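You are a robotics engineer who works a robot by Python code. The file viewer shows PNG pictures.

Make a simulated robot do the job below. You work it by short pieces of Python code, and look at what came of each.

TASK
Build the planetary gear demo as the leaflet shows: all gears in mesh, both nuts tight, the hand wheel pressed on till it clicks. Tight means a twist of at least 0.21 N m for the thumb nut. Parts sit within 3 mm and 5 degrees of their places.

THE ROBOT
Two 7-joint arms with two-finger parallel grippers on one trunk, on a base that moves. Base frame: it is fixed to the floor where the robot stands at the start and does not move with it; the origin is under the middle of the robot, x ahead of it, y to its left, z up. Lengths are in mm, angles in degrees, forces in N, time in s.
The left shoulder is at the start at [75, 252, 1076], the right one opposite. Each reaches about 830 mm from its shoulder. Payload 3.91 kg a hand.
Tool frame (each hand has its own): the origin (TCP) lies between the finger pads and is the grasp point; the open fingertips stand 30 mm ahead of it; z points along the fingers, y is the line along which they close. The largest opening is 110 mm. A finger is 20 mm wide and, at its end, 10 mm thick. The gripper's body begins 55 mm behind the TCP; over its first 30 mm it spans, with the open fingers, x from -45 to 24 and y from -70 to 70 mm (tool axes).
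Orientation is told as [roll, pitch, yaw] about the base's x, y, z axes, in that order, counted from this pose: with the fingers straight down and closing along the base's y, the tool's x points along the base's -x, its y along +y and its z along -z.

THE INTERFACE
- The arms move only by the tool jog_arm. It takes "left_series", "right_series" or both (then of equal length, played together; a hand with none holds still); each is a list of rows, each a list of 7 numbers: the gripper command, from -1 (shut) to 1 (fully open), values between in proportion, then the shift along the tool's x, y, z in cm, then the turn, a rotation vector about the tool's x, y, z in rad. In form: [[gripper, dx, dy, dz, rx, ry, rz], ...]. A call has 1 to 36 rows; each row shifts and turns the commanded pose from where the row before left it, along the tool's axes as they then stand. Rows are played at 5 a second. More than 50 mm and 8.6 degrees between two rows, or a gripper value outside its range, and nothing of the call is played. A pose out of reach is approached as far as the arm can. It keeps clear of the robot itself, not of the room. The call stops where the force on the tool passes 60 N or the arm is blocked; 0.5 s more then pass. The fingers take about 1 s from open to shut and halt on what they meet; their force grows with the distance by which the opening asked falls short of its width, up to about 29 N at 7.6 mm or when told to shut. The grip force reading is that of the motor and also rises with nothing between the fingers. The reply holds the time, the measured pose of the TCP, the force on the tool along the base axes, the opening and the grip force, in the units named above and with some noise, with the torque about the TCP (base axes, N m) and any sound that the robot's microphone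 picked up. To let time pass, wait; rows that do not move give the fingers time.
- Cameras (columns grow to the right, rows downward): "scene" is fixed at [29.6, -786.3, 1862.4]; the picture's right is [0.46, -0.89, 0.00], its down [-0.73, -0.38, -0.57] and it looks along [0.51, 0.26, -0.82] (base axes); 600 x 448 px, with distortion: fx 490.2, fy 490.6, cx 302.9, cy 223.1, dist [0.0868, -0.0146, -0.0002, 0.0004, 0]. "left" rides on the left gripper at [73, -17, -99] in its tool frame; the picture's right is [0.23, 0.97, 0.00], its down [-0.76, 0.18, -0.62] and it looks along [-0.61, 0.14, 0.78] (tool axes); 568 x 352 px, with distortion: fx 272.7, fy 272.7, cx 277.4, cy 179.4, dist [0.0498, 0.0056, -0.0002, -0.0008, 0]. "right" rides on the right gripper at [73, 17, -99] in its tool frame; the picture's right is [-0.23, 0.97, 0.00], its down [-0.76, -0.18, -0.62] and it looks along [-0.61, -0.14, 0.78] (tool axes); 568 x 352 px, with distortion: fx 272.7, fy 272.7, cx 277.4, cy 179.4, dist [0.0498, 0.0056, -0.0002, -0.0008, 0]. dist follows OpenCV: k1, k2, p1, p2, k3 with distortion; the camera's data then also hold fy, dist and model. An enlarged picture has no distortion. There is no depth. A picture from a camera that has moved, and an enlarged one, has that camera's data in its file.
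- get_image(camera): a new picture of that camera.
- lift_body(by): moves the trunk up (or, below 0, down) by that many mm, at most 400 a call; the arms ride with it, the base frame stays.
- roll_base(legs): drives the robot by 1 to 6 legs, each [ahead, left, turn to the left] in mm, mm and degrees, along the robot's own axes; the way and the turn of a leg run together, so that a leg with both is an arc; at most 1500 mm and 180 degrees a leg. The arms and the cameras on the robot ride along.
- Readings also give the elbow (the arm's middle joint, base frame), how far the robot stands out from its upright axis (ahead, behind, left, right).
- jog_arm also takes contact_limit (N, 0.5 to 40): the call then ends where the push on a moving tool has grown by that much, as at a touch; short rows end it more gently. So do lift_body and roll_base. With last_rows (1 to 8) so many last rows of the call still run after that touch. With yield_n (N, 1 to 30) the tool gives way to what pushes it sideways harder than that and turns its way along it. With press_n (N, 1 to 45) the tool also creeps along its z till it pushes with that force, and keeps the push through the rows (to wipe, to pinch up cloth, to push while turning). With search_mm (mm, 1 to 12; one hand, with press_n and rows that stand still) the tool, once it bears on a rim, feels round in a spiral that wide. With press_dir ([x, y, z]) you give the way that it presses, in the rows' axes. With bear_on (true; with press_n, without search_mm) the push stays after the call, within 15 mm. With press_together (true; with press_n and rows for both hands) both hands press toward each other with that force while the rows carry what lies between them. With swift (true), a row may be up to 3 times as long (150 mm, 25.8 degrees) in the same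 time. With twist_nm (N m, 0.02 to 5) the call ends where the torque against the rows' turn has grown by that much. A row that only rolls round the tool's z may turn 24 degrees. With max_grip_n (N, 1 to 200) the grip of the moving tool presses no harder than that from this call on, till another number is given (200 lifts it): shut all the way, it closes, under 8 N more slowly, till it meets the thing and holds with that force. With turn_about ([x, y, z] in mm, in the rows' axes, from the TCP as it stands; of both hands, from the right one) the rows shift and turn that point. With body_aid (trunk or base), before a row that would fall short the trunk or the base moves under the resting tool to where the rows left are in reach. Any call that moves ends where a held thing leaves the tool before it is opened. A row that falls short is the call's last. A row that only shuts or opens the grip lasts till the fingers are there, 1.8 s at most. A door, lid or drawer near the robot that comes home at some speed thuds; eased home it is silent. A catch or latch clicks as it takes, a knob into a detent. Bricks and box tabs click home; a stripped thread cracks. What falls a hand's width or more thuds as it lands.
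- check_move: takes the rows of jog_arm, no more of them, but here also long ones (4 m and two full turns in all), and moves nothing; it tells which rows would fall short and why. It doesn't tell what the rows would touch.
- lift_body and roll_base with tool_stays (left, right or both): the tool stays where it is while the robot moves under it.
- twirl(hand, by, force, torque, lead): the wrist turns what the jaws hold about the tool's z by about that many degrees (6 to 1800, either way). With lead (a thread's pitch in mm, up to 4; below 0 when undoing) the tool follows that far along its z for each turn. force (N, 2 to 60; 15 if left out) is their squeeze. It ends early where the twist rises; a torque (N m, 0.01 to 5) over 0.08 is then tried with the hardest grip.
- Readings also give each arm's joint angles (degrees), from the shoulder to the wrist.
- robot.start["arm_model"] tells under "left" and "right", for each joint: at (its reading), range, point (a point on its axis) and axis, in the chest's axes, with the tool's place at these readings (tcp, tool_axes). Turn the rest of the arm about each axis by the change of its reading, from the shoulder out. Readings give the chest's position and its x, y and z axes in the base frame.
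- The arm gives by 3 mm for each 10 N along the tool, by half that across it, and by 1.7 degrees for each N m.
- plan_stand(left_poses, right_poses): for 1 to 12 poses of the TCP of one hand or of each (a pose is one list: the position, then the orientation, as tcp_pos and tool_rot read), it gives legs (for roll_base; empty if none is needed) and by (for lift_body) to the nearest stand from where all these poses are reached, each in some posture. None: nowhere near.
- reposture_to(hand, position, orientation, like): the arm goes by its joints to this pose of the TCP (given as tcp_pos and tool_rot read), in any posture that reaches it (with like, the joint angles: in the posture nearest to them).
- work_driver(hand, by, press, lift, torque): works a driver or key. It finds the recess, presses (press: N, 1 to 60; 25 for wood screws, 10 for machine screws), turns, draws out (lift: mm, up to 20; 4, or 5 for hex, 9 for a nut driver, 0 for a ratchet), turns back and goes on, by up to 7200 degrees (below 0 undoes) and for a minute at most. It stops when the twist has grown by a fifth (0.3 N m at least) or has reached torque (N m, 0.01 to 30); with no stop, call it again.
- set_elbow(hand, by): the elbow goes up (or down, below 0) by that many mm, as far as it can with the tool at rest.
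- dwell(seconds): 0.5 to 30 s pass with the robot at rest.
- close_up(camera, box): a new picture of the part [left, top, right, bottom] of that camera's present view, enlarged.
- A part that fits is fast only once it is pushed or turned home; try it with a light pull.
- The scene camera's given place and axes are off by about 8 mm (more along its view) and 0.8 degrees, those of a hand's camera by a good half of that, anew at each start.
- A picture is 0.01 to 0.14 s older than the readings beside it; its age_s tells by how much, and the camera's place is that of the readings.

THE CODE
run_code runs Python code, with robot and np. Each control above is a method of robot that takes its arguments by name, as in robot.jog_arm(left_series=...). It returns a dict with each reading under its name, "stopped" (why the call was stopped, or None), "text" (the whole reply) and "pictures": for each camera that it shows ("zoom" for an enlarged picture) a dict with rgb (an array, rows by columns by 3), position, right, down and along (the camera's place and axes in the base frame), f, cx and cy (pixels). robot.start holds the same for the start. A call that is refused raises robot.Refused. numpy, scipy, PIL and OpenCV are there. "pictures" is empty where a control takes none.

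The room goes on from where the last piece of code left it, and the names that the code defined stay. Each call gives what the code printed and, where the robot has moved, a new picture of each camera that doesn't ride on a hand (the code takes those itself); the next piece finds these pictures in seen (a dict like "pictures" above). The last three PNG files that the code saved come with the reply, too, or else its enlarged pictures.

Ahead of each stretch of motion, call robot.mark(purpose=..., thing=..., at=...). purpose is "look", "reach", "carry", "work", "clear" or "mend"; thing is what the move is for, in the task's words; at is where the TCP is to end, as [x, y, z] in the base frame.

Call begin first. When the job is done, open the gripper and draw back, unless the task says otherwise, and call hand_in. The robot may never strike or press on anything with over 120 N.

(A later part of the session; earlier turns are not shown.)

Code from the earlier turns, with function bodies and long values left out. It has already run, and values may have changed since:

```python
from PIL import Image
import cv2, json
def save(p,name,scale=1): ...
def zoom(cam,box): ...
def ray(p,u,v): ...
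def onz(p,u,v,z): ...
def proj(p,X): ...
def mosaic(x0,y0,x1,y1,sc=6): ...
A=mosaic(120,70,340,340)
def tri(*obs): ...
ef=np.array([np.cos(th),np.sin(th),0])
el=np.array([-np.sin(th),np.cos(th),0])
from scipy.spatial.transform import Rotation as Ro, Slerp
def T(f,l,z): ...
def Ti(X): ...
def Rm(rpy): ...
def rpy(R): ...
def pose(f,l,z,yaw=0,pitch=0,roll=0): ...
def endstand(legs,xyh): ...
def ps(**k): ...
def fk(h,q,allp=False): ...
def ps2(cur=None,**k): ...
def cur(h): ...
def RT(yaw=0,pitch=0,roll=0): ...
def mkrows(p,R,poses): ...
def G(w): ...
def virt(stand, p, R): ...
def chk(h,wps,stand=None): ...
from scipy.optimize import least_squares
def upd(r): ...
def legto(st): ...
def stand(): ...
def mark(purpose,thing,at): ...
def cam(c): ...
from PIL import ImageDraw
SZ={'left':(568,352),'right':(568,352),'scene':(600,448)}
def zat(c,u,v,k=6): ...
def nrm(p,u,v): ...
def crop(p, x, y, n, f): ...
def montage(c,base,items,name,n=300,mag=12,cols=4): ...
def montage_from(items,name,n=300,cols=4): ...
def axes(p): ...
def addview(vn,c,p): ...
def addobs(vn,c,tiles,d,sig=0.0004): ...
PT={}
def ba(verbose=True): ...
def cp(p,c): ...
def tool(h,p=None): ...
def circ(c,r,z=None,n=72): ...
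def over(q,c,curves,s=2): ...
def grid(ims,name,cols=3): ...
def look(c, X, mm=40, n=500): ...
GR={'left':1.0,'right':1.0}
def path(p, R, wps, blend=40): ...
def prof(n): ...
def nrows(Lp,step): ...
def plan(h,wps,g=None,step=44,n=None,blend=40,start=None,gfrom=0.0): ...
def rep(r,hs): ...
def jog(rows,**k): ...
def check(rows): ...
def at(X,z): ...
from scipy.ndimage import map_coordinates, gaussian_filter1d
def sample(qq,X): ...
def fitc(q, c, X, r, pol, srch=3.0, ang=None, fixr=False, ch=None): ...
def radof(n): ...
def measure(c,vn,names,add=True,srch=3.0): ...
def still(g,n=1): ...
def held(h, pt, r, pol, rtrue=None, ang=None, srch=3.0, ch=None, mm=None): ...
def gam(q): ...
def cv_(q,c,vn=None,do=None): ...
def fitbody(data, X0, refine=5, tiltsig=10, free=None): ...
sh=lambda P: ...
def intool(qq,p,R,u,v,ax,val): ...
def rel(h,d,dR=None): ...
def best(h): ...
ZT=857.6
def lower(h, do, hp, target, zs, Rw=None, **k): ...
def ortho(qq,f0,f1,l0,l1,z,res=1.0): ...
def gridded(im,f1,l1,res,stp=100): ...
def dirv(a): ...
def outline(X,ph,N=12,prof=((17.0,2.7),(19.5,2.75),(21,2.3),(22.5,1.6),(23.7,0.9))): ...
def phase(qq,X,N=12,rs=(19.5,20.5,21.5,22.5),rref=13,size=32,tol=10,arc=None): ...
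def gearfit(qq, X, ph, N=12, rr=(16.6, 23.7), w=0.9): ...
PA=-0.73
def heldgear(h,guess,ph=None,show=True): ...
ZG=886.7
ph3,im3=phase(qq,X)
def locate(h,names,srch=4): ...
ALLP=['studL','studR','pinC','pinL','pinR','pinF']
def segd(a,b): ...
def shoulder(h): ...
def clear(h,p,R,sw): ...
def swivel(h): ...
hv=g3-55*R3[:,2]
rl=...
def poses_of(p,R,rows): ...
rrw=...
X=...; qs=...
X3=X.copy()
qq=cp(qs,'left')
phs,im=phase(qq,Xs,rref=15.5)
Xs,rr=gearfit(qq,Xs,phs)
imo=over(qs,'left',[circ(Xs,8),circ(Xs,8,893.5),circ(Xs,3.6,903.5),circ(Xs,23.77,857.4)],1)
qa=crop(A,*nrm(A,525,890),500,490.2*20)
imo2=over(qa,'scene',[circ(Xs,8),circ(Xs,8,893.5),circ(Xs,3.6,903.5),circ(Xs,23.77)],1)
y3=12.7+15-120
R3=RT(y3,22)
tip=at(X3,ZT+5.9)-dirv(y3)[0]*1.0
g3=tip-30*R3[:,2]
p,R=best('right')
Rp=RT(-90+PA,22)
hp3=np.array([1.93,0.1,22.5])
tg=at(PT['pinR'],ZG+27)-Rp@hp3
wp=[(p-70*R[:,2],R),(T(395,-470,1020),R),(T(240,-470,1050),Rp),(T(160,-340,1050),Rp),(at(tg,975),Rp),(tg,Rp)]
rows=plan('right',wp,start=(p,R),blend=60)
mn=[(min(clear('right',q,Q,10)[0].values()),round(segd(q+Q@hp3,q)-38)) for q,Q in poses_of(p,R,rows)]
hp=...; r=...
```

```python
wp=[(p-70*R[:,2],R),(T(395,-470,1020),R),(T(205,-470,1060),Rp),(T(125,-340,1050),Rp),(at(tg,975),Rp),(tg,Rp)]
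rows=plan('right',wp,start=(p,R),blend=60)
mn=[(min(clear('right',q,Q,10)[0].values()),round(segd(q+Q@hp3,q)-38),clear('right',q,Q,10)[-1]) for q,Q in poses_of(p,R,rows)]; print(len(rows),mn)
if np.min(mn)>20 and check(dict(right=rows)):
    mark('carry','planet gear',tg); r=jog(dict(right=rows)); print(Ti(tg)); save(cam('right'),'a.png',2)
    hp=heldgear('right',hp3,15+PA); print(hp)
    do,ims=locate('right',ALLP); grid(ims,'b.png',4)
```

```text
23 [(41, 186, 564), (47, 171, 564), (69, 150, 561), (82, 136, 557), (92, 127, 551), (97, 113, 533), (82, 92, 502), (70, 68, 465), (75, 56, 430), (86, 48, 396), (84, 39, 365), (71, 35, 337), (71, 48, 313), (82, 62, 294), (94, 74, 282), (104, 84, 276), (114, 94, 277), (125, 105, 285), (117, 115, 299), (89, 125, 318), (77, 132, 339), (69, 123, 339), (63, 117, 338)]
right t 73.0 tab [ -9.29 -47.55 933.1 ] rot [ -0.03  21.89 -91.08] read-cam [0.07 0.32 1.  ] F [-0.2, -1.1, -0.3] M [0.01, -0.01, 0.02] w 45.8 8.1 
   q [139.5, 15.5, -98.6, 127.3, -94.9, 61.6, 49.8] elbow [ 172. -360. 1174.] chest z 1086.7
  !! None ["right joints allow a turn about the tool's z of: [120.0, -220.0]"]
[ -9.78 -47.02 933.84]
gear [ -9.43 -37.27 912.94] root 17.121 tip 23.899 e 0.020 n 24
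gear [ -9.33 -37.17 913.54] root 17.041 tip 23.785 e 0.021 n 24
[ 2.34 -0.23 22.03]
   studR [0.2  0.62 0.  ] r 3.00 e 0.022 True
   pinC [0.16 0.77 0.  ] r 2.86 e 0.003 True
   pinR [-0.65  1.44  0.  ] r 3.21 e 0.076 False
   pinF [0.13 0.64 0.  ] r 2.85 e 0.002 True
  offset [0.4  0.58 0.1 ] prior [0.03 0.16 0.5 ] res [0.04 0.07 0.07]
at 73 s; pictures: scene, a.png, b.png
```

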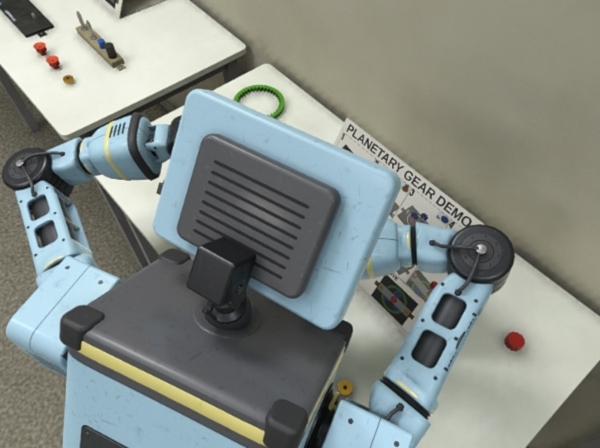

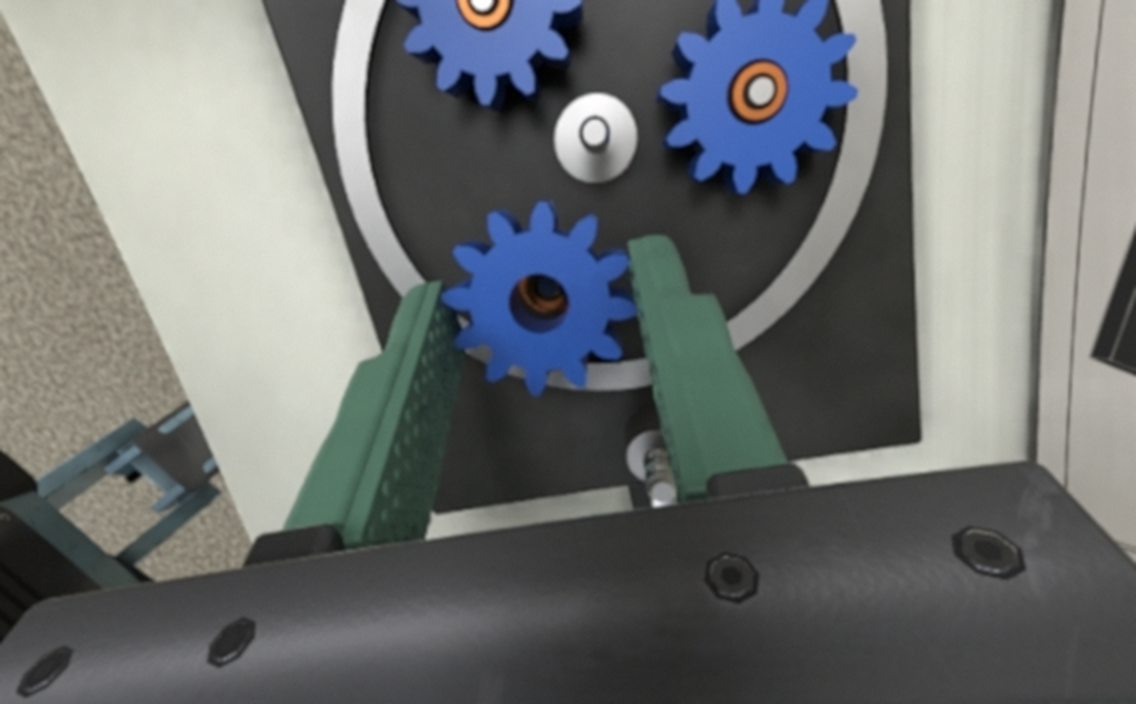

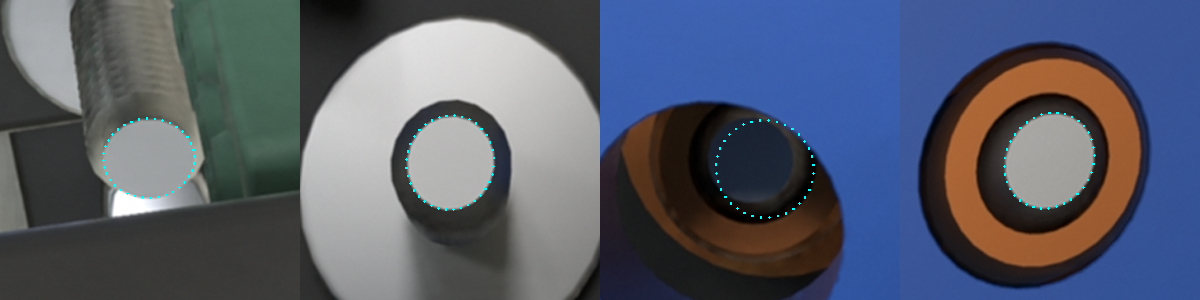

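```python
def geartilt(h,hp,ph):
    p,R=tool(h);X=p+R@hp;qq=cp(look(h,X,72),h); a=ph+np.arange(12)*30
    x=fitbody([(qq,23.77,0,proj(qq,X+dirv(a)*23.77),0.05),(qq,17.06,0,proj(qq,X+dirv(a+15)*17.06),0.05)],X,refine=3); print('centre',R.T@(x[:3]-p),'tilt f,l',np.r_[x[3:],0]@ef,np.r_[x[3:],0]@el); return x
p,R=tool('right');X=p+R@hp; ph,im=phase(cp(look('right',X,72),'right'),X)
x=geartilt('right',hp,ph)
if np.hypot(*x[3:])<2:
    Rw=Ro.from_euler('z',15+PA-ph,degrees=True).as_matrix()@R
    r=lower('right',do,hp,PT['pinR'],[ZG+21,ZG+16,ZG+11,ZG+5,ZG],Rw=Rw,contact_limit=5)
    print(heldgear('right',hp,15+PA))
    b=at(PT['pinR'],ZG);grid([im,over(look('right',b-[0,0,6],70,500),'right',[],1)],'a.png')
```

```text
phase 13.70 strength 0.12
    23.77 0 [-0.08 -0.08  0.05 -0.02  0.01  0.05 -0.11  0.12  0.07 -0.09  0.04 -0.02]
    17.06 0 [ 0.02 -0.02  0.01  0.01 -0.03  0.04 -0.08 -0.05 -0.01  0.    0.05  0.02]
centre [ 2.3  -0.25 22.07] tilt f,l -0.10135098805771296 0.09611849939013649
offset of part [ 0.37  0.32 25.88]
right t 74.4 tab [ -9.39 -48.4  905.89] rot [ -0.08  21.92 -90.21] read-cam [1.48 0.76 1.11] F [-0.2, 0.8, 0.8] M [0.03, -0.06, 0.02] w 45.8 8.5 
   q [137.1, 14.9, -102.1, 127.5, -99.8, 59.6, 50.7] elbow [ 176. -357. 1161.] chest z 1088.1
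  !! None ["right joints allow a turn about the tool's z of: [140.0, -220.0]"]
gear [ -9.62 -38.05 886.33] root 17.085 tip 23.753 e 0.020 n 24
gear [ -9.61 -38.04 886.36] root 17.081 tip 23.742 e 0.021 n 24
[ 2.3  -0.23 22.01]
at 74 s; pictures: scene, a.png
```

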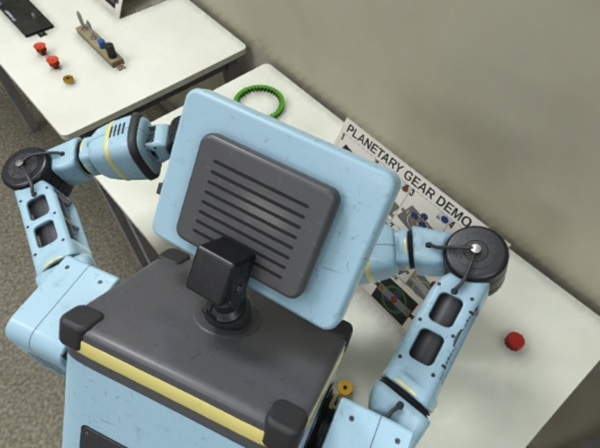

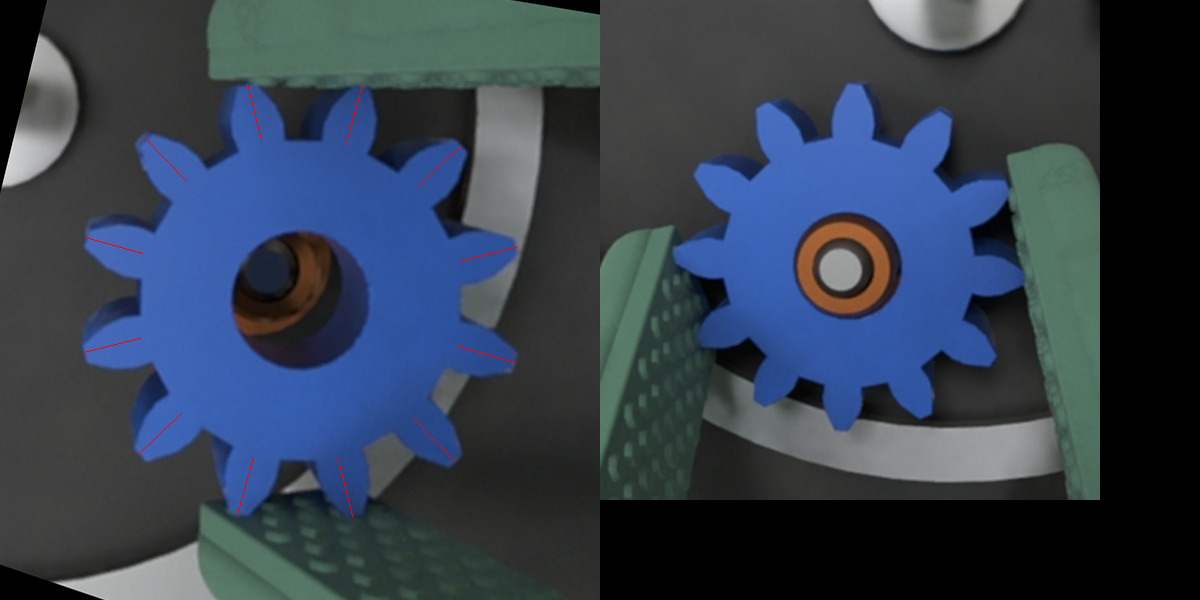

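```python
stC=(-370,75,0)
p,R=best('right'); tgv,Rv=virt(stC,at(PT['nut'],1000),RT(-90)); print(Ti(tgv))
GR['right']=G(55)
rrw=still(G(55),3)+plan('right',[(at(p,985),R),(T(115,-280,1020),RT(-78,10)),(tgv,Rv)],G(48),start=(p,R),gfrom=0.4,blend=50)
print([(min(clear('right',q,Q,10)[0].values()),round(segd(q+Q@hp3,q)-38),clear('right',q,Q,10)[-1]) for q,Q in poses_of(p,R,rrw)])
# sun, from the present left picture
qq=cp(look('left',at(Xs,880),80,700),'left'); Xs,rr=gearfit(qq,Xs,phs,w=1.5); Xs,rr=gearfit(qq,Xs,phs); Xs2=qq['position']+(Xs-qq['position'])*(23.77+17.06)/sum(rr); print(Ti(Xs2))
tg=Xs2+[0,0,33.5]
rl=plan('left',[(tg+[0,0,38],RT(0)),(tg,RT(0))],G(32),n=7,blend=10); rl=still(GR['left'],len(rrw)-7)+rl
if check(dict(left=rl,right=rrw)):
    mark('reach','sun gear',tg); r=jog(dict(left=rl,right=rrw)); hs=heldgear('left',[0,0,33.5],phs); print(hs); save(cam('left'),'a.png',2)
```

```text
[ 140.26 -455.4  1000.  ]
[(52, 108, 337), (52, 108, 337), (52, 108, 337), (57, 112, 337), (68, 123, 340), (79, 133, 339), (92, 123, 328), (115, 109, 316), (114, 94, 309), (100, 80, 306), (86, 65, 308), (73, 52, 309), (64, 42, 305), (57, 33, 301), (58, 40, 300), (67, 57, 301), (73, 67, 303)]
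gear [-19.71 205.7  871.4 ] root 16.961 tip 23.655 e 0.029 n 24
gear [-19.72 205.7  871.4 ] root 16.960 tip 23.660 e 0.020 n 24
[-19.35 205.83 870.4 ]
left t 78.5 tab [-18.49 204.53 904.56] rot [ 0.09  0.13 -0.05] read-cam [-0.46 -0.46  1.24] F [0.4, 0.2, 0.2] M [-0.01, -0.03, 0.01] w 31.9 0.1 
   q [114.7, 61.0, -78.3, 121.2, 90.2, -96.7, 36.2] elbow [-282.  362. 1058.] chest z 1085.2
right t 78.5 tab [ 138.79 -456.16 1001.12] rot [ -0.11   0.17 -66.13] read-cam [ 0.45  0.48 -0.82] F [0.2, 0.1, 0.0] M [0.02, -0.03, -0.01] w 48.9 0.1 
   q [144.2, 89.6, -87.6, 134.7, -71.5, 107.5, -42.3] elbow [  18. -722. 1090.] chest z 1085.2
  !! None ["left joints allow a turn about the tool's z of: [200.0, -130.0]", "right joints allow a turn about the tool's z of: [210.0, -130.0]"]
gear [-18.43 204.78 871.06] root 17.007 tip 23.699 e 0.045 n 22
gear [-18.21 204.84 870.65] root 17.063 tip 23.771 e 0.040 n 22
[-0.35  0.25 33.9 ]
at 79 s; pictures: scene, a.png
```

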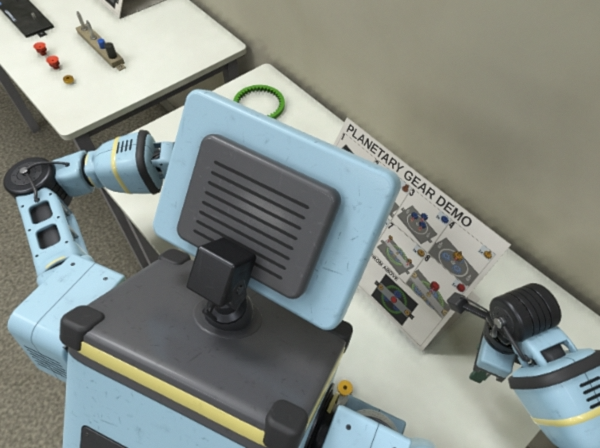

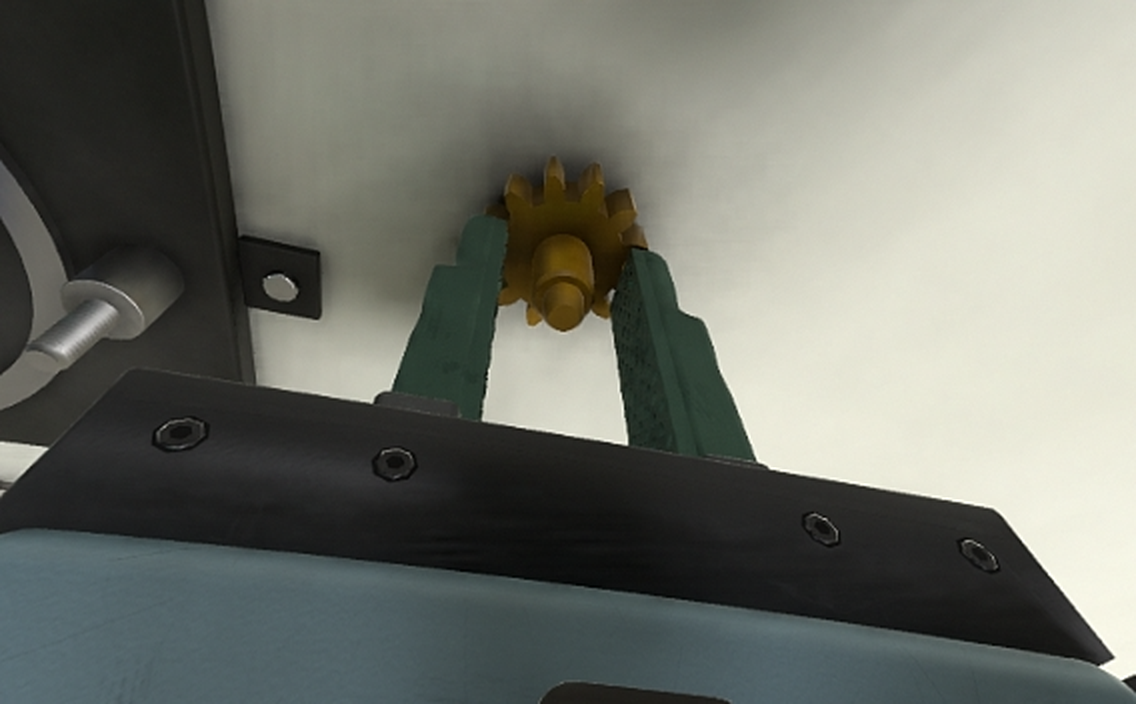

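```python
r=jog(dict(left=still(-1)),max_grip_n=9)
def handpic(h,hp,mm=72,n=600):
    p,R=tool(h);return look(h,p+R@np.array(hp,float),mm,n)
def sunov(hs):
    p,R=tool('left');X=p+R@hs; return over(handpic('left',hs),'left',[circ(X,23.77),circ(X,17.06),circ(X,8),circ(X,3.6,X[2]+28)],1)
i0=sunov(hs)
p,R=best('left'); tg=at(PT['pinC'],951); y=PA-phs
rows=plan('left',[(at(p,985),RT(1)),(at(tg,985),RT(y)),(tg,RT(y))],start=(p,R),blend=35)
if 14<r['left_width']<17 and check(dict(left=rows)):
    mark('carry','sun gear',tg); r=jog(dict(left=rows)); print(Ti(tg)); save(cam('left'),'a.png',2)
    do,ims=locate('left',['studL','studR','pinL','pinR']); grid(ims,'b.png',4); grid([i0,sunov(hs)],'c.png')
```

```text
left t 80.1 tab [-18.52 204.59 904.76] rot [ 0.06  0.12 -0.04] read-cam [-0.36 -0.42  1.14] F [0.5, -0.7, 0.0] M [0.01, 0.01, 0.02] w 15.3 8.6 
   q [114.7, 61.0, -78.3, 121.2, 90.2, -96.7, 36.1] elbow [-282.  362. 1058.] chest z 1085.2
  !! None ["left joints allow a turn about the tool's z of: [200.0, -130.0]"]
left t 82.5 tab [ 12.21  -0.79 950.96] rot [-0.   -0.2   9.26] read-cam [-0.41  0.14  1.54] F [-0.3, 0.0, 0.4] M [0.0, 0.02, -0.02] w 15.3 8.4 
   q [124.4, 28.6, -80.7, 122.6, 97.8, -97.6, 80.4] elbow [-115.  277. 1096.] chest z 1085.3
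  !! None ["left joints allow a turn about the tool's z of: [250.0, -90.0]"]
[ 11.93  -0.59 951.  ]
   studL [-1.03 -0.2   0.  ] r 3.01 e 0.018 True
   studR [-1.09  0.02  0.  ] r 3.00 e 0.020 True
   pinL [-1.03 -0.14  0.  ] r 2.82 e 0.019 True
   pinR [-1.02 -0.12  0.  ] r 2.82 e 0.001 True
  offset [-0.95  0.29 -0.13] prior [-0.2   0.07  0.77] res [0.02 0.05 0.01 0.04]
at 83 s; pictures: scene, a.png, b.png, c.png
```

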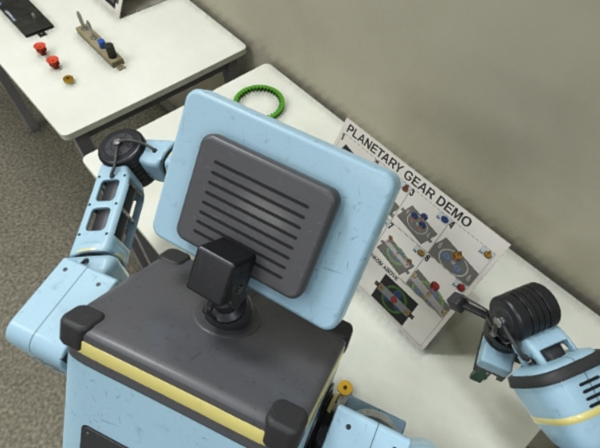

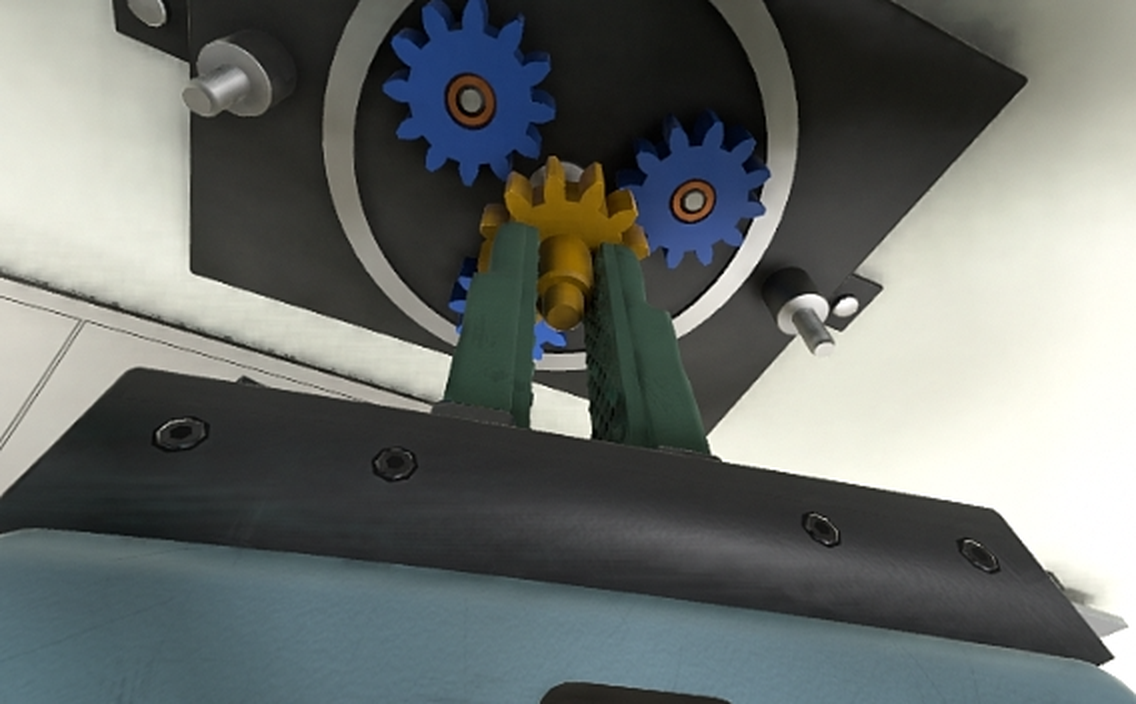

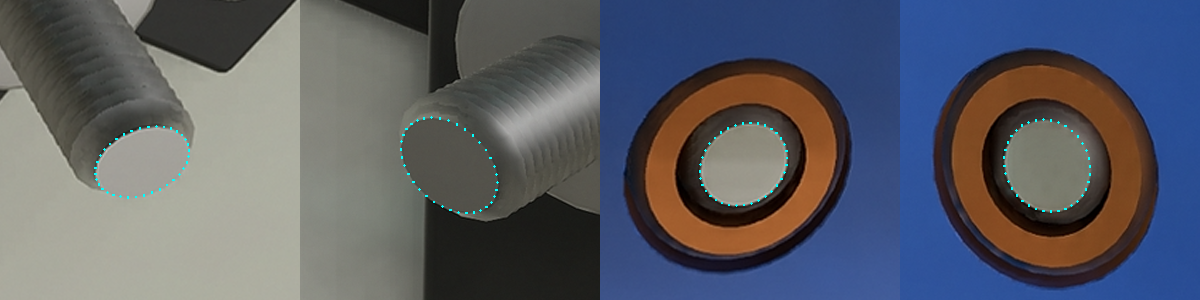

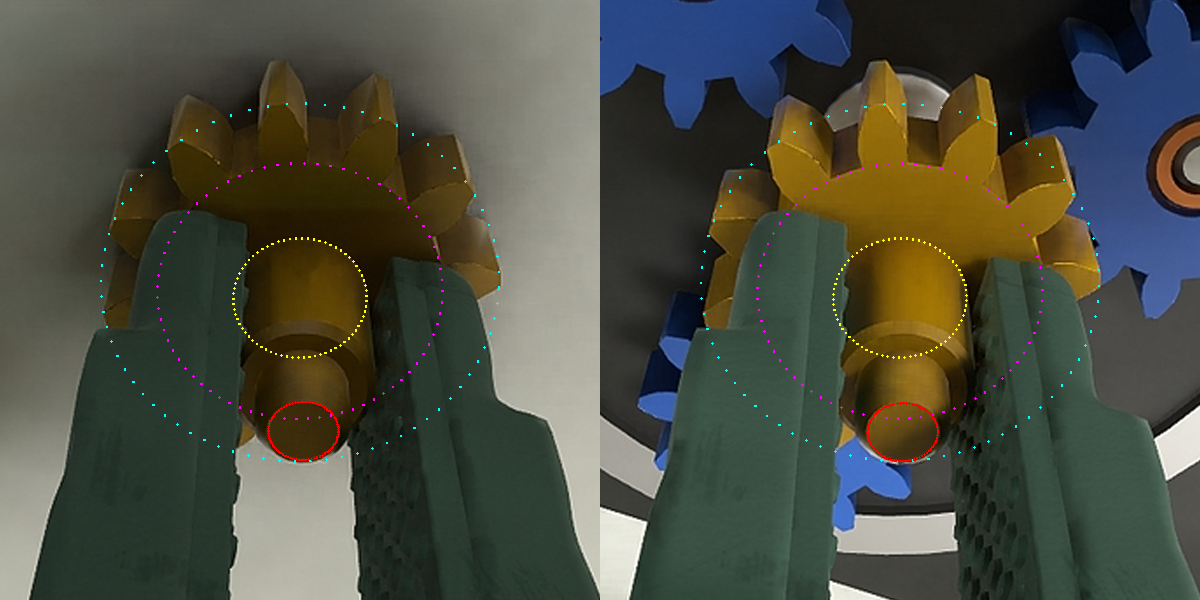

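```python
ims=[];phs_=[]
for n in ['pinR','pinL']:
    X=at(PT[n],ZG); ph,im=phase(cv_(look('left',X,66),'left',do=do),X); ims.append(im); phs_.append(ph%30)
p,R=tool('left');X=p+R@hs; ph,im=phase(cp(look('left',X,72),'left'),X,rref=15.8,arc=[(135,255)],tol=16); ims.append(im); grid(ims,'a.png')
if max(abs(np.array(phs_)-14.27))<1.2 and abs(ph-PA)<1.2:
    r=lower('left',do,hs,PT['pinC'],[ZG+26,ZG+22,ZG+18,ZG+14,ZG+10,ZG+5,ZG],contact_limit=5)
    do,ims=locate('left',['studL','pinL','pinR']); p,R=tool('left'); print('sun top',Ti(p+do+R@hs)); grid([sunov(hs),over(handpic('left',hs,130),'left',[],1)],'b.png')
```

```text
phase -14.83 strength 0.17
phase 14.30 strength 0.07
phase -1.71 strength 0.09
offset of part [-0.29  0.04 23.31]
left t 84.3 tab [ 12.39   0.13 920.47] rot [-0.02 -0.22  9.66] read-cam [0.28 1.06 0.93] F [0.3, -0.5, -1.0] M [-0.01, 0.01, -0.01] w 15.3 9.0 
   q [121.2, 28.9, -83.1, 123.4, 93.4, -95.7, 80.7] elbow [-116.  276. 1076.] chest z 1085.3
  !! None ["left joints allow a turn about the tool's z of: [250.0, -90.0]"]
   studL [-0.52 -0.19  0.  ] r 2.98 e 0.019 True
   pinL [-0.55 -0.47  0.  ] r 2.81 e 0.017 True
   pinR [-0.44 -0.76  0.  ] r 2.80 e 0.002 True
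  offset [-0.91 -0.38  0.47] prior [0.14 0.53 0.47] res [0.09 0.01 0.1 ]
sun top [ 12.12  -0.26 887.04]
at 84 s; pictures: scene, a.png, b.png
```

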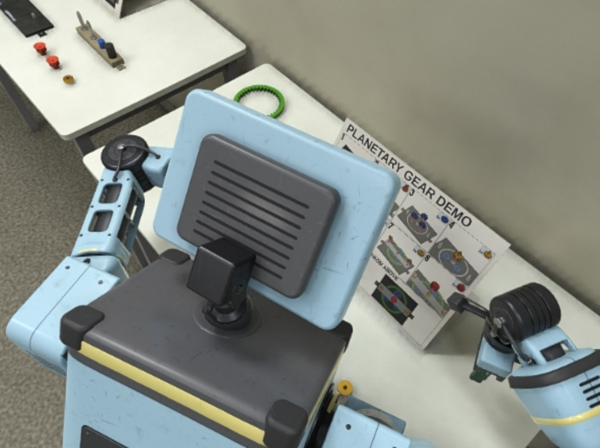

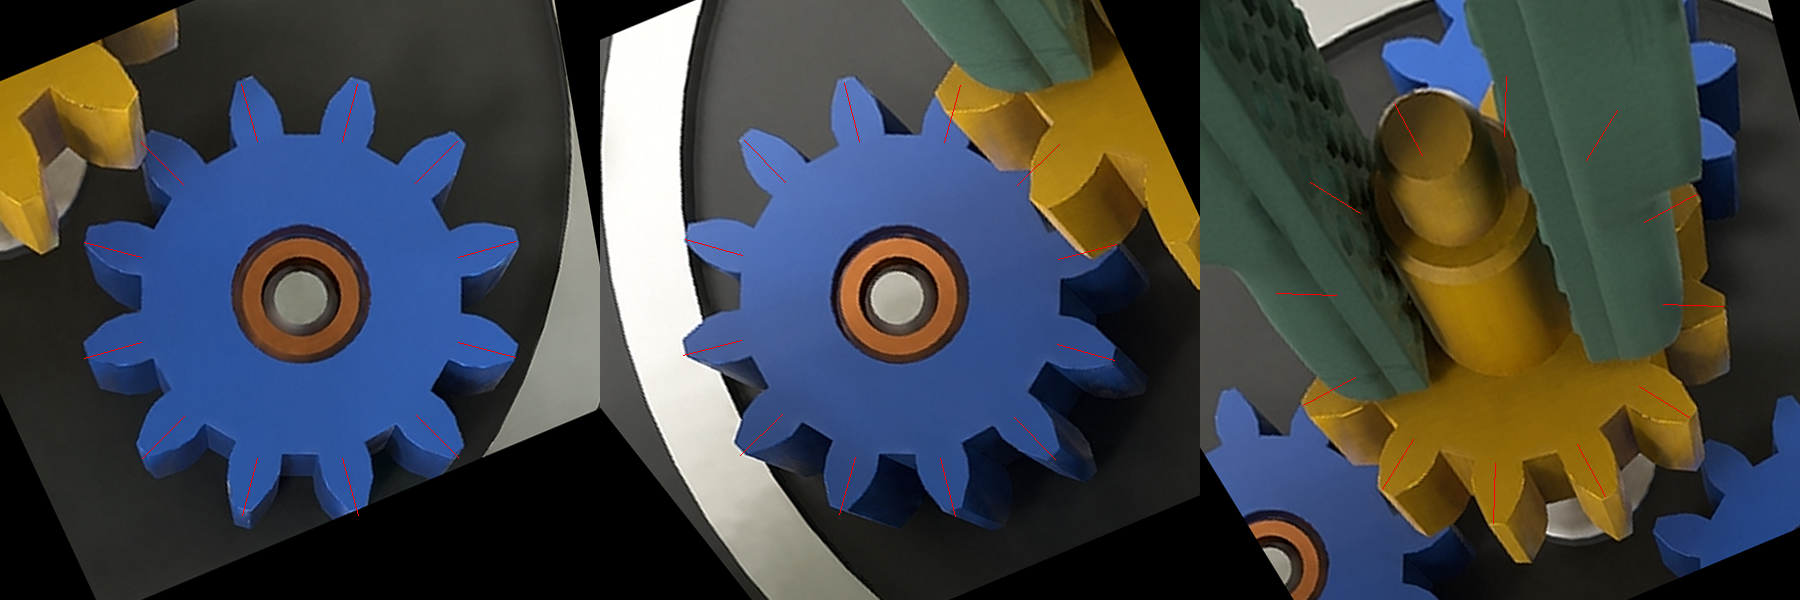

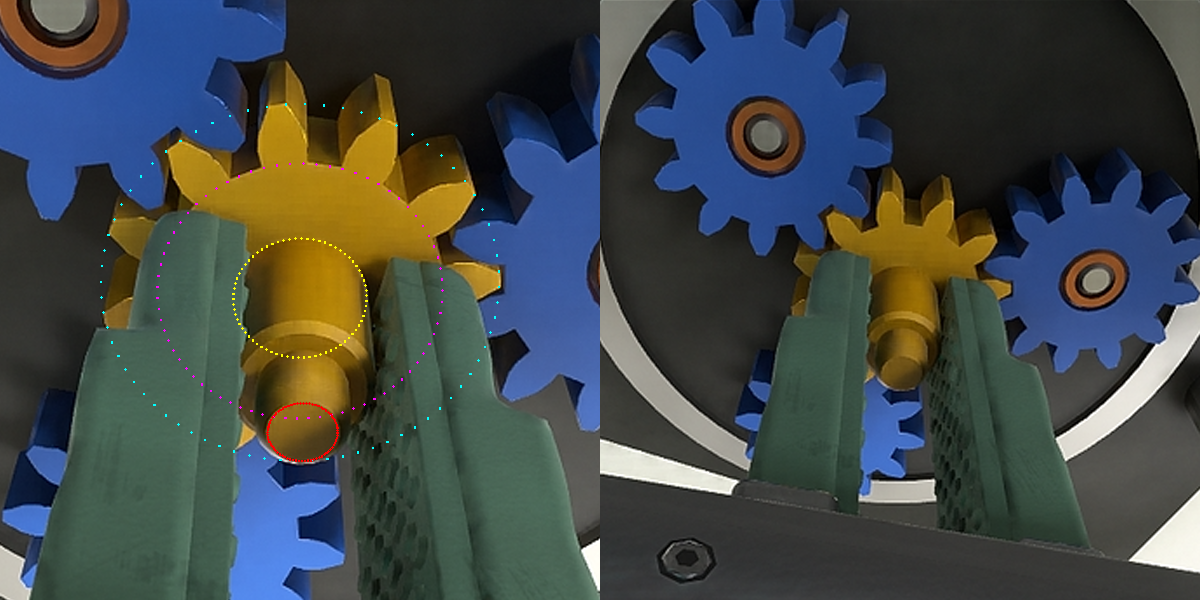

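```python
Ac=cp(A,'scene'); Xr=onz(Ac,834,199,871.4)
Xr,Rr,e=fitc(A,'scene',Xr,75.5,0,4,ch=lambda s:np.log(s[...,0]+s[...,1]+10)); print(Ti(Xr),Rr,e)
t=Ti(Xr); im=Image.fromarray(ortho(Ac,t[0]-85,t[0]+85,t[1]-85,t[1]+85,871.4,170/1100)); dr=ImageDraw.Draw(im)
for rr in (Rr,60.2,67):
    for q in circ(Xr,rr,n=180): u=Ti(q); x,y=(t[1]+85-u[1])*1100/170,(t[0]+85-u[0])*1100/170; dr.ellipse([x-1,y-1,x+1,y+1],fill='red')
phr,im2=phase(Ac,Xr,36,(61.5,62.5,63.5,64.5),71,85); im.save('a.png'); im2.save('b.png')
```

```text
[341.92 452.33 871.4 ] 75.83356040540745 0.10328381389612673
phase -4.11 strength 0.19
at 84 s; pictures: a.png, b.png
```

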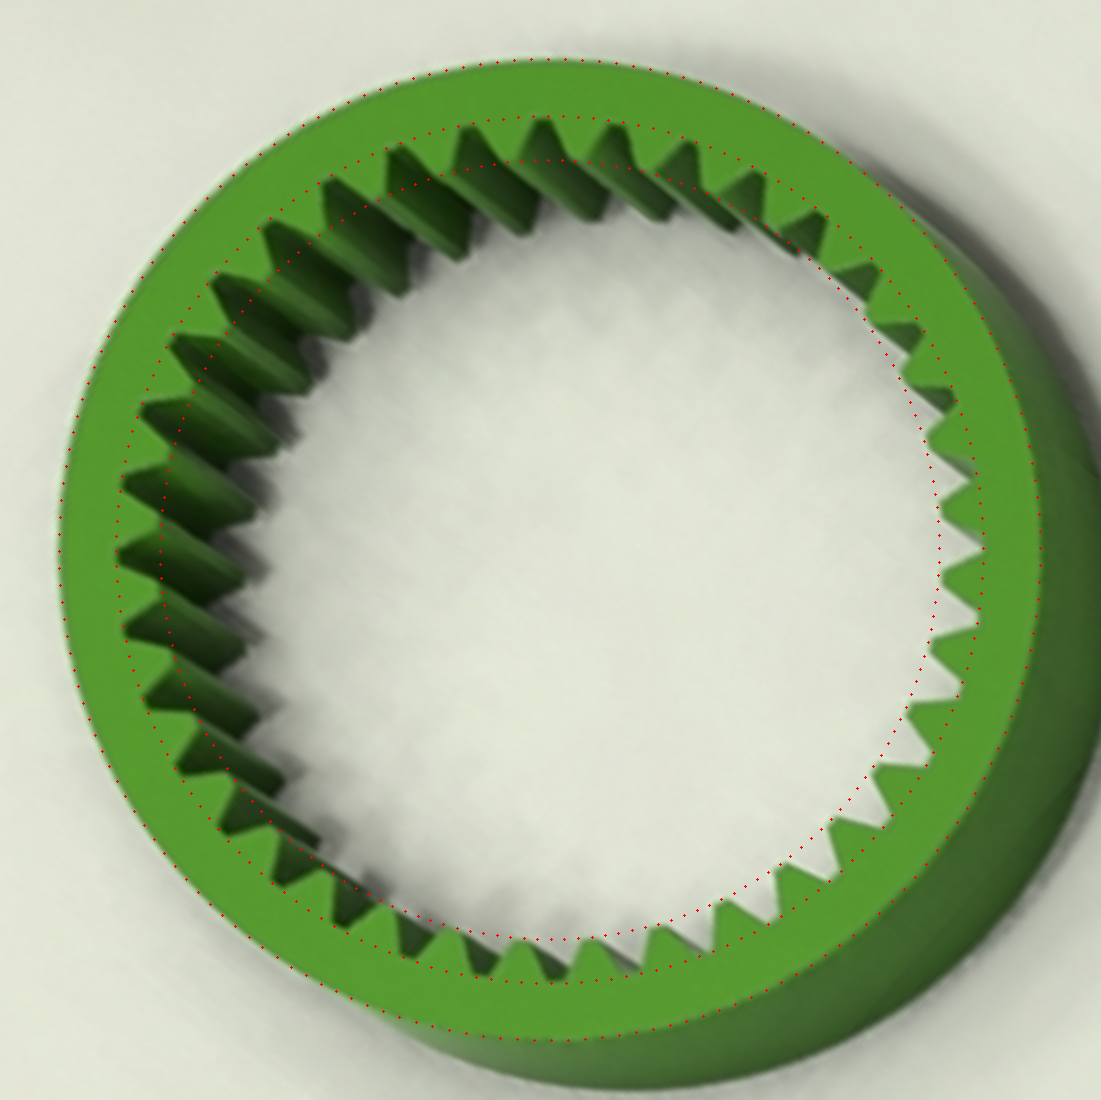

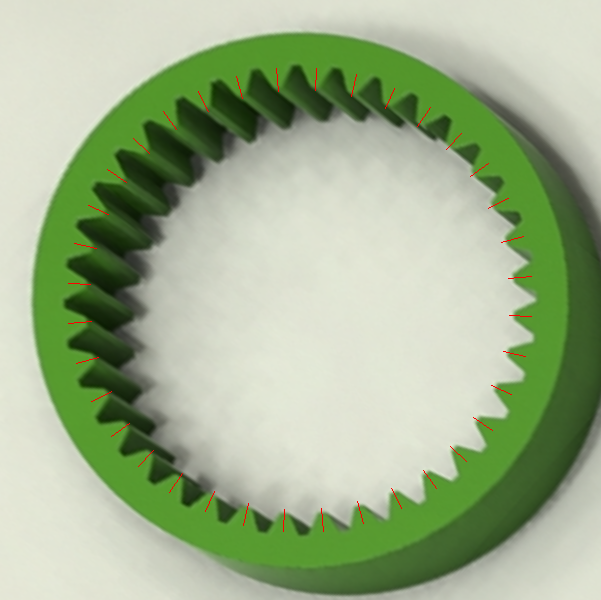

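```python
yr=phr+5-80; gr=Xr-dirv(yr+90)[0]*68.05
p,R=best('left'); tgv,Rv=virt(stC,at(gr,965),RT(yr)); print(Ti(tgv))
GR['left']=G(30)
rows=still(G(30))+plan('left',[(at(p,985),R),(tgv,Rv)],G(34),start=(p,R),gfrom=0.3,blend=25)
print(chk('left',[(at(gr,965),RT(yr)),(at(gr,890),RT(yr)),(at(gr,975),RT(yr)),(T(100,300,985),RT(-85)),(T(-56,-5,985),RT(-85.7)),(T(-56,-5,905),RT(-85.7))],stC))
if check(dict(left=rows)):
    mark('reach','ring gear',at(gr,965)); r=jog(dict(left=rows))
    r=upd(robot.roll_base(legs=[legto(stC)])); rep(r,['left','right']); print(stand(),Ti(gr))
    save(cam('left'),'a.png',2);save(cam('right'),'b.png',2); save(look('scene',at(PT['pinC'],ZG),130,700),'c.png')
```

```text
[132.56 362.5  965.  ]
every row is in reach
left t 87.8 tab [133.65 361.66 963.98] rot [ -0.15  -0.25 -55.5 ] read-cam [-1.1   0.55  1.32] F [0.5, -0.1, 0.0] M [0.0, 0.0, -0.02] w 34.7 0.1 
   q [123.7, 39.5, -78.4, 60.3, 85.2, -102.2, -58.7] elbow [-165.  316. 1093.] chest z 1084.8
  !! None ["left joints allow a turn about the tool's z of: [110.0, -230.0]"]
left t 91.0 tab [272.2  442.99 962.8 ] rot [ -0.04  -0.17 -79.07] read-cam [ 0.1 -0.5  1.4] F [0.2, 0.0, -0.8] M [0.0, -0.03, 0.0] w 34.7 0.1 
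   q [123.7, 39.4, -78.4, 60.2, 85.1, -102.1, -58.6] elbow [ -19.  520. 1089.] chest z 1085.6
right t 91.0 tab [ -50.22 -310.19 1000.31] rot [ -0.02   0.   -89.81] read-cam [ 1.6   0.82 -0.21] F [-0.5, -0.2, 0.0] M [-0.03, -0.01, -0.06] w 48.9 0.0 
   q [144.2, 89.6, -87.5, 134.6, -71.5, 107.6, -42.2] elbow [-264. -506. 1087.] chest z 1085.6
[-368.42   78.62   -0.1 ] [275.1  439.47 871.4 ]
at 91 s; pictures: scene, a.png, b.png, c.png
```

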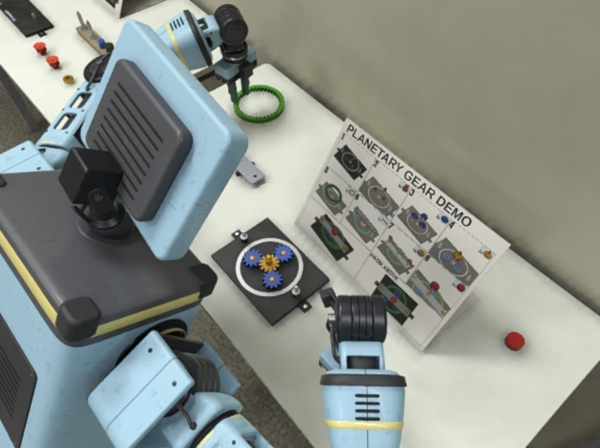

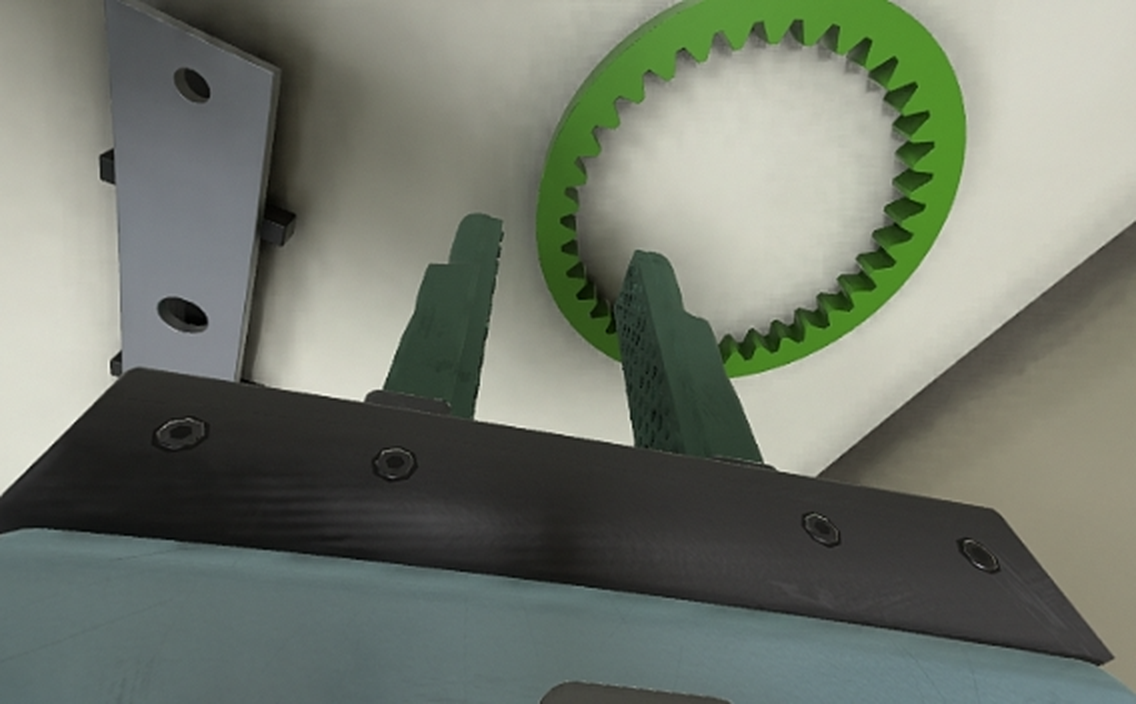

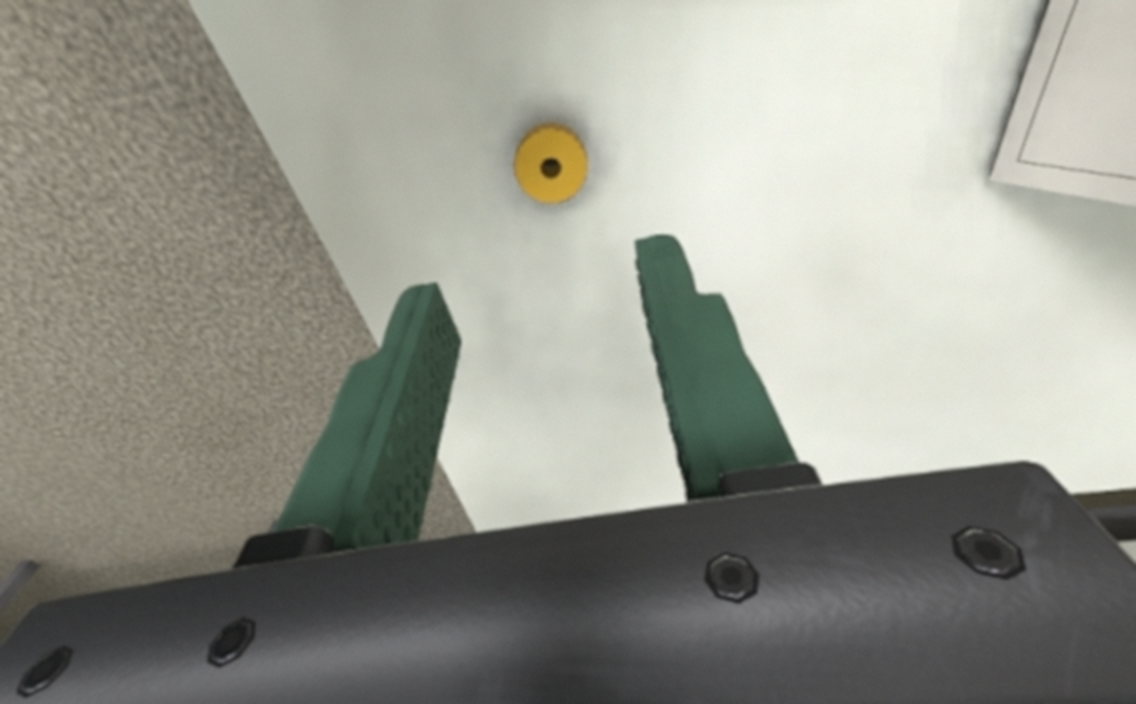

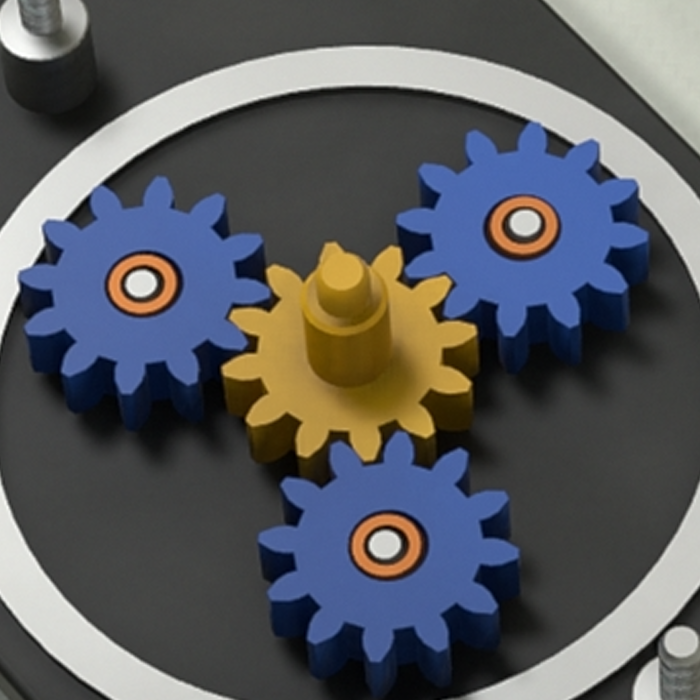

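```python
def hmos(c,x0,y0,x1,y1,sc=3):
    W0,H0=SZ[c];b=cam(c);f=b['f']*sc;W=int((x1-x0)*sc);H=int((y1-y0)*sc);cx=(b['cx']-x0)*sc;cy=(b['cy']-y0)*sc;bw,bh=W0/sc,H0/sc
    acc=np.zeros((H,W,3));w=np.zeros((H,W,1))
    for x in np.arange(x0,x1,bw*0.8):
        for y in np.arange(y0,y1,bh*0.8):
            xa=min(max(0,x),W0-bw);ya=min(max(0,y),H0-bh);p=zoom(c,[xa,ya,xa+bw,ya+bh]);s=f/p['f'];M=np.array([[s,0,cx-s*p['cx']],[0,s,cy-s*p['cy']]])
            a=cv2.warpAffine(p['rgb'].astype(np.float32),M,(W,H));m=(cv2.warpAffine(np.ones(p['rgb'].shape[:2],np.float32),M,(W,H))>0.999)[...,None];acc+=a*m;w+=m
    q={k:p[k] for k in ['position','right','down','along']};q.update(f=f,cx=cx,cy=cy,rgb=(acc/np.maximum(w,1)).astype(np.uint8));return q
RS=np.zeros(4)
def ringmodel():
    P=[];N=[];K=[]
    for a in np.arange(36)*10.:
        u,v,g=dirv(a)[0],dirv(a+90)[0],dirv(a+5)[0]
        for rr in (62,63.5,65):
            for sg in (-1,1): P.append(u*rr+sg*v*(1.0+(rr-60.5)*0.52));N.append(sg*v*0.887-u*0.461);K.append(0)
        P+=[u*60.5,g*67,u*75.8,g*75.8];N+=[-u,-g,u,g];K+=[1,2,3,3]
    return np.array(P),np.array(N),np.array(K)
def ringfit(qqs,X,ph,tilt=(0,0),shape=False,ws=(2.5,1.2,0.7,0.6)):
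    P,N,K=ringmodel();x=np.r_[X,ph,tilt,RS]
    def ps(x):
        Rq=Ro.from_rotvec(np.radians(x[4]*ef+x[5]*el)).as_matrix()@Ro.from_euler('z',x[3],degrees=True).as_matrix(); return x[:3]+(P+N*x[6+K][:,None])@Rq.T,N@Rq.T,Rq
    for w in ws:
        Pw,Nw,Rq=ps(x);t=np.arange(-w,w+.001,0.03);D=[]
        for qq in qqs:
            s=sample(qq,Pw[:,None]+Nw[:,None]*t[None,:,None]);g=np.linalg.norm(gaussian_filter1d(s,4,axis=1,order=1),axis=2);ins=sample(qq,Pw-Nw*min(w+0.2,1.2));uv=proj(qq,Pw);H,W=qq['rgb'].shape[:2]
            k=g.argmax(1);ok=(ins[:,1]>1.9*ins[:,2])&(ins[:,1]>1.25*ins[:,0])&(g.max(1)>0.4)&(k>1)&(k<len(t)-2)&(uv[:,0]>5)&(uv[:,0]<W-5)&(uv[:,1]>5)&(uv[:,1]<H-5)&(s.sum(2).min(1)>3)
            E=Pw+Nw*t[k][:,None];D.append((qq['position'],(E-qq['position'])[ok],ok))
        def res(y):
            Pw,Nw,Rq=ps(y);n=Rq[:,2];o=[]
            for c,d,ok in D:
                E=c+d*(((y[:3]-c)@n)/(d@n))[:,None];o.append(((E-Pw[ok])*Nw[ok]).sum(1))
            return np.r_[np.concatenate(o),(y[6:]-RS)*(np.array([0.01,0.01,0.01,0.01]) if shape else 30),(y[2]-X[2])*(30 if shape else 0.001)]
        s=least_squares(res,x,loss='cauchy',f_scale=0.1*max(1,w));x=s.x
    print('ring',Ti(x[:3]),'ph %.2f'%x[3],'tilt about f,l',x[4:6],'shape',x[6:],'n',len(s.fun),'e %.3f'%np.median(np.abs(s.fun)));return x,ps(x)
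x,_=ringfit([Ac],Xr,phr,shape=True); RS=x[6:].copy()
q=hmos('left',240,0,568,240); x,(Pw,_,_)=ringfit([cp(q,'left')],Xr,phr); over(q,'left',[Pw],1.3).save('a.png')
ims=measure('left','l9',['brC','brL'])+measure('right','r9',['nut'])
yr=x[3]+5-80; tg=x[:3]-dirv(yr+90)[0]*68.05+[0,0,18.0]; print(Ti(tg))
if np.linalg.norm(x[:3]-Xr)<5:
    mark('reach','ring gear',tg); r=jog(dict(left=plan('left',[(tg+[0,0,25],RT(yr)),(tg,RT(yr))],G(28),step=24,blend=10)))
    q=hmos('left',240,0,568,280); x,(Pw,_,Rq)=ringfit([cp(q,'left')],x[:3],x[3]); over(q,'left',[Pw],1.3).save('b.png'); p,R=tool('left'); print(R.T@(x[:3]-p))
```

```text
ring [342.02 452.42 871.4 ] ph -4.04 tilt about f,l [0.17 0.08] shape [0.31 0.01 0.33 0.01] n 365 e 0.099
ring [340.81 453.04 870.98] ph -4.03 tilt about f,l [0.15 0.12] shape [0.3  0.01 0.33 0.01] n 310 e 0.058
left brC [155.18 328.82 875.61] d [-0.69  1.33  0.  ] r 9.09 e 0.093
left brL [156.25 423.14 875.61] d [-0.98  0.5   0.  ] r 4.90 e 0.039
right nut [ -49.36 -313.46  871.86] d [-0.13 -2.04  0.  ] r 4.16 e 0.040
[274.01 440.1  888.98]
left t 92.6 tab [275.02 438.14 890.02] rot [ -0.02  -0.02 -79.23] read-cam [-1.68 -0.44  0.48] F [0.2, -0.2, -0.1] M [0.01, -0.03, 0.0] w 28.2 0.1 
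   q [116.1, 40.0, -78.3, 62.0, 82.6, -95.3, -58.0] elbow [ -24.  523. 1056.] chest z 1085.7
  !! None ["left joints allow a turn about the tool's z of: [110.0, -230.0]"]
ring [342.16 451.78 871.62] ph -4.15 tilt about f,l [0.22 0.08] shape [0.31 0.01 0.33 0.01] n 279 e 0.055
[ 0.87 68.51 18.38]
at 93 s; pictures: scene, a.png, b.png
```

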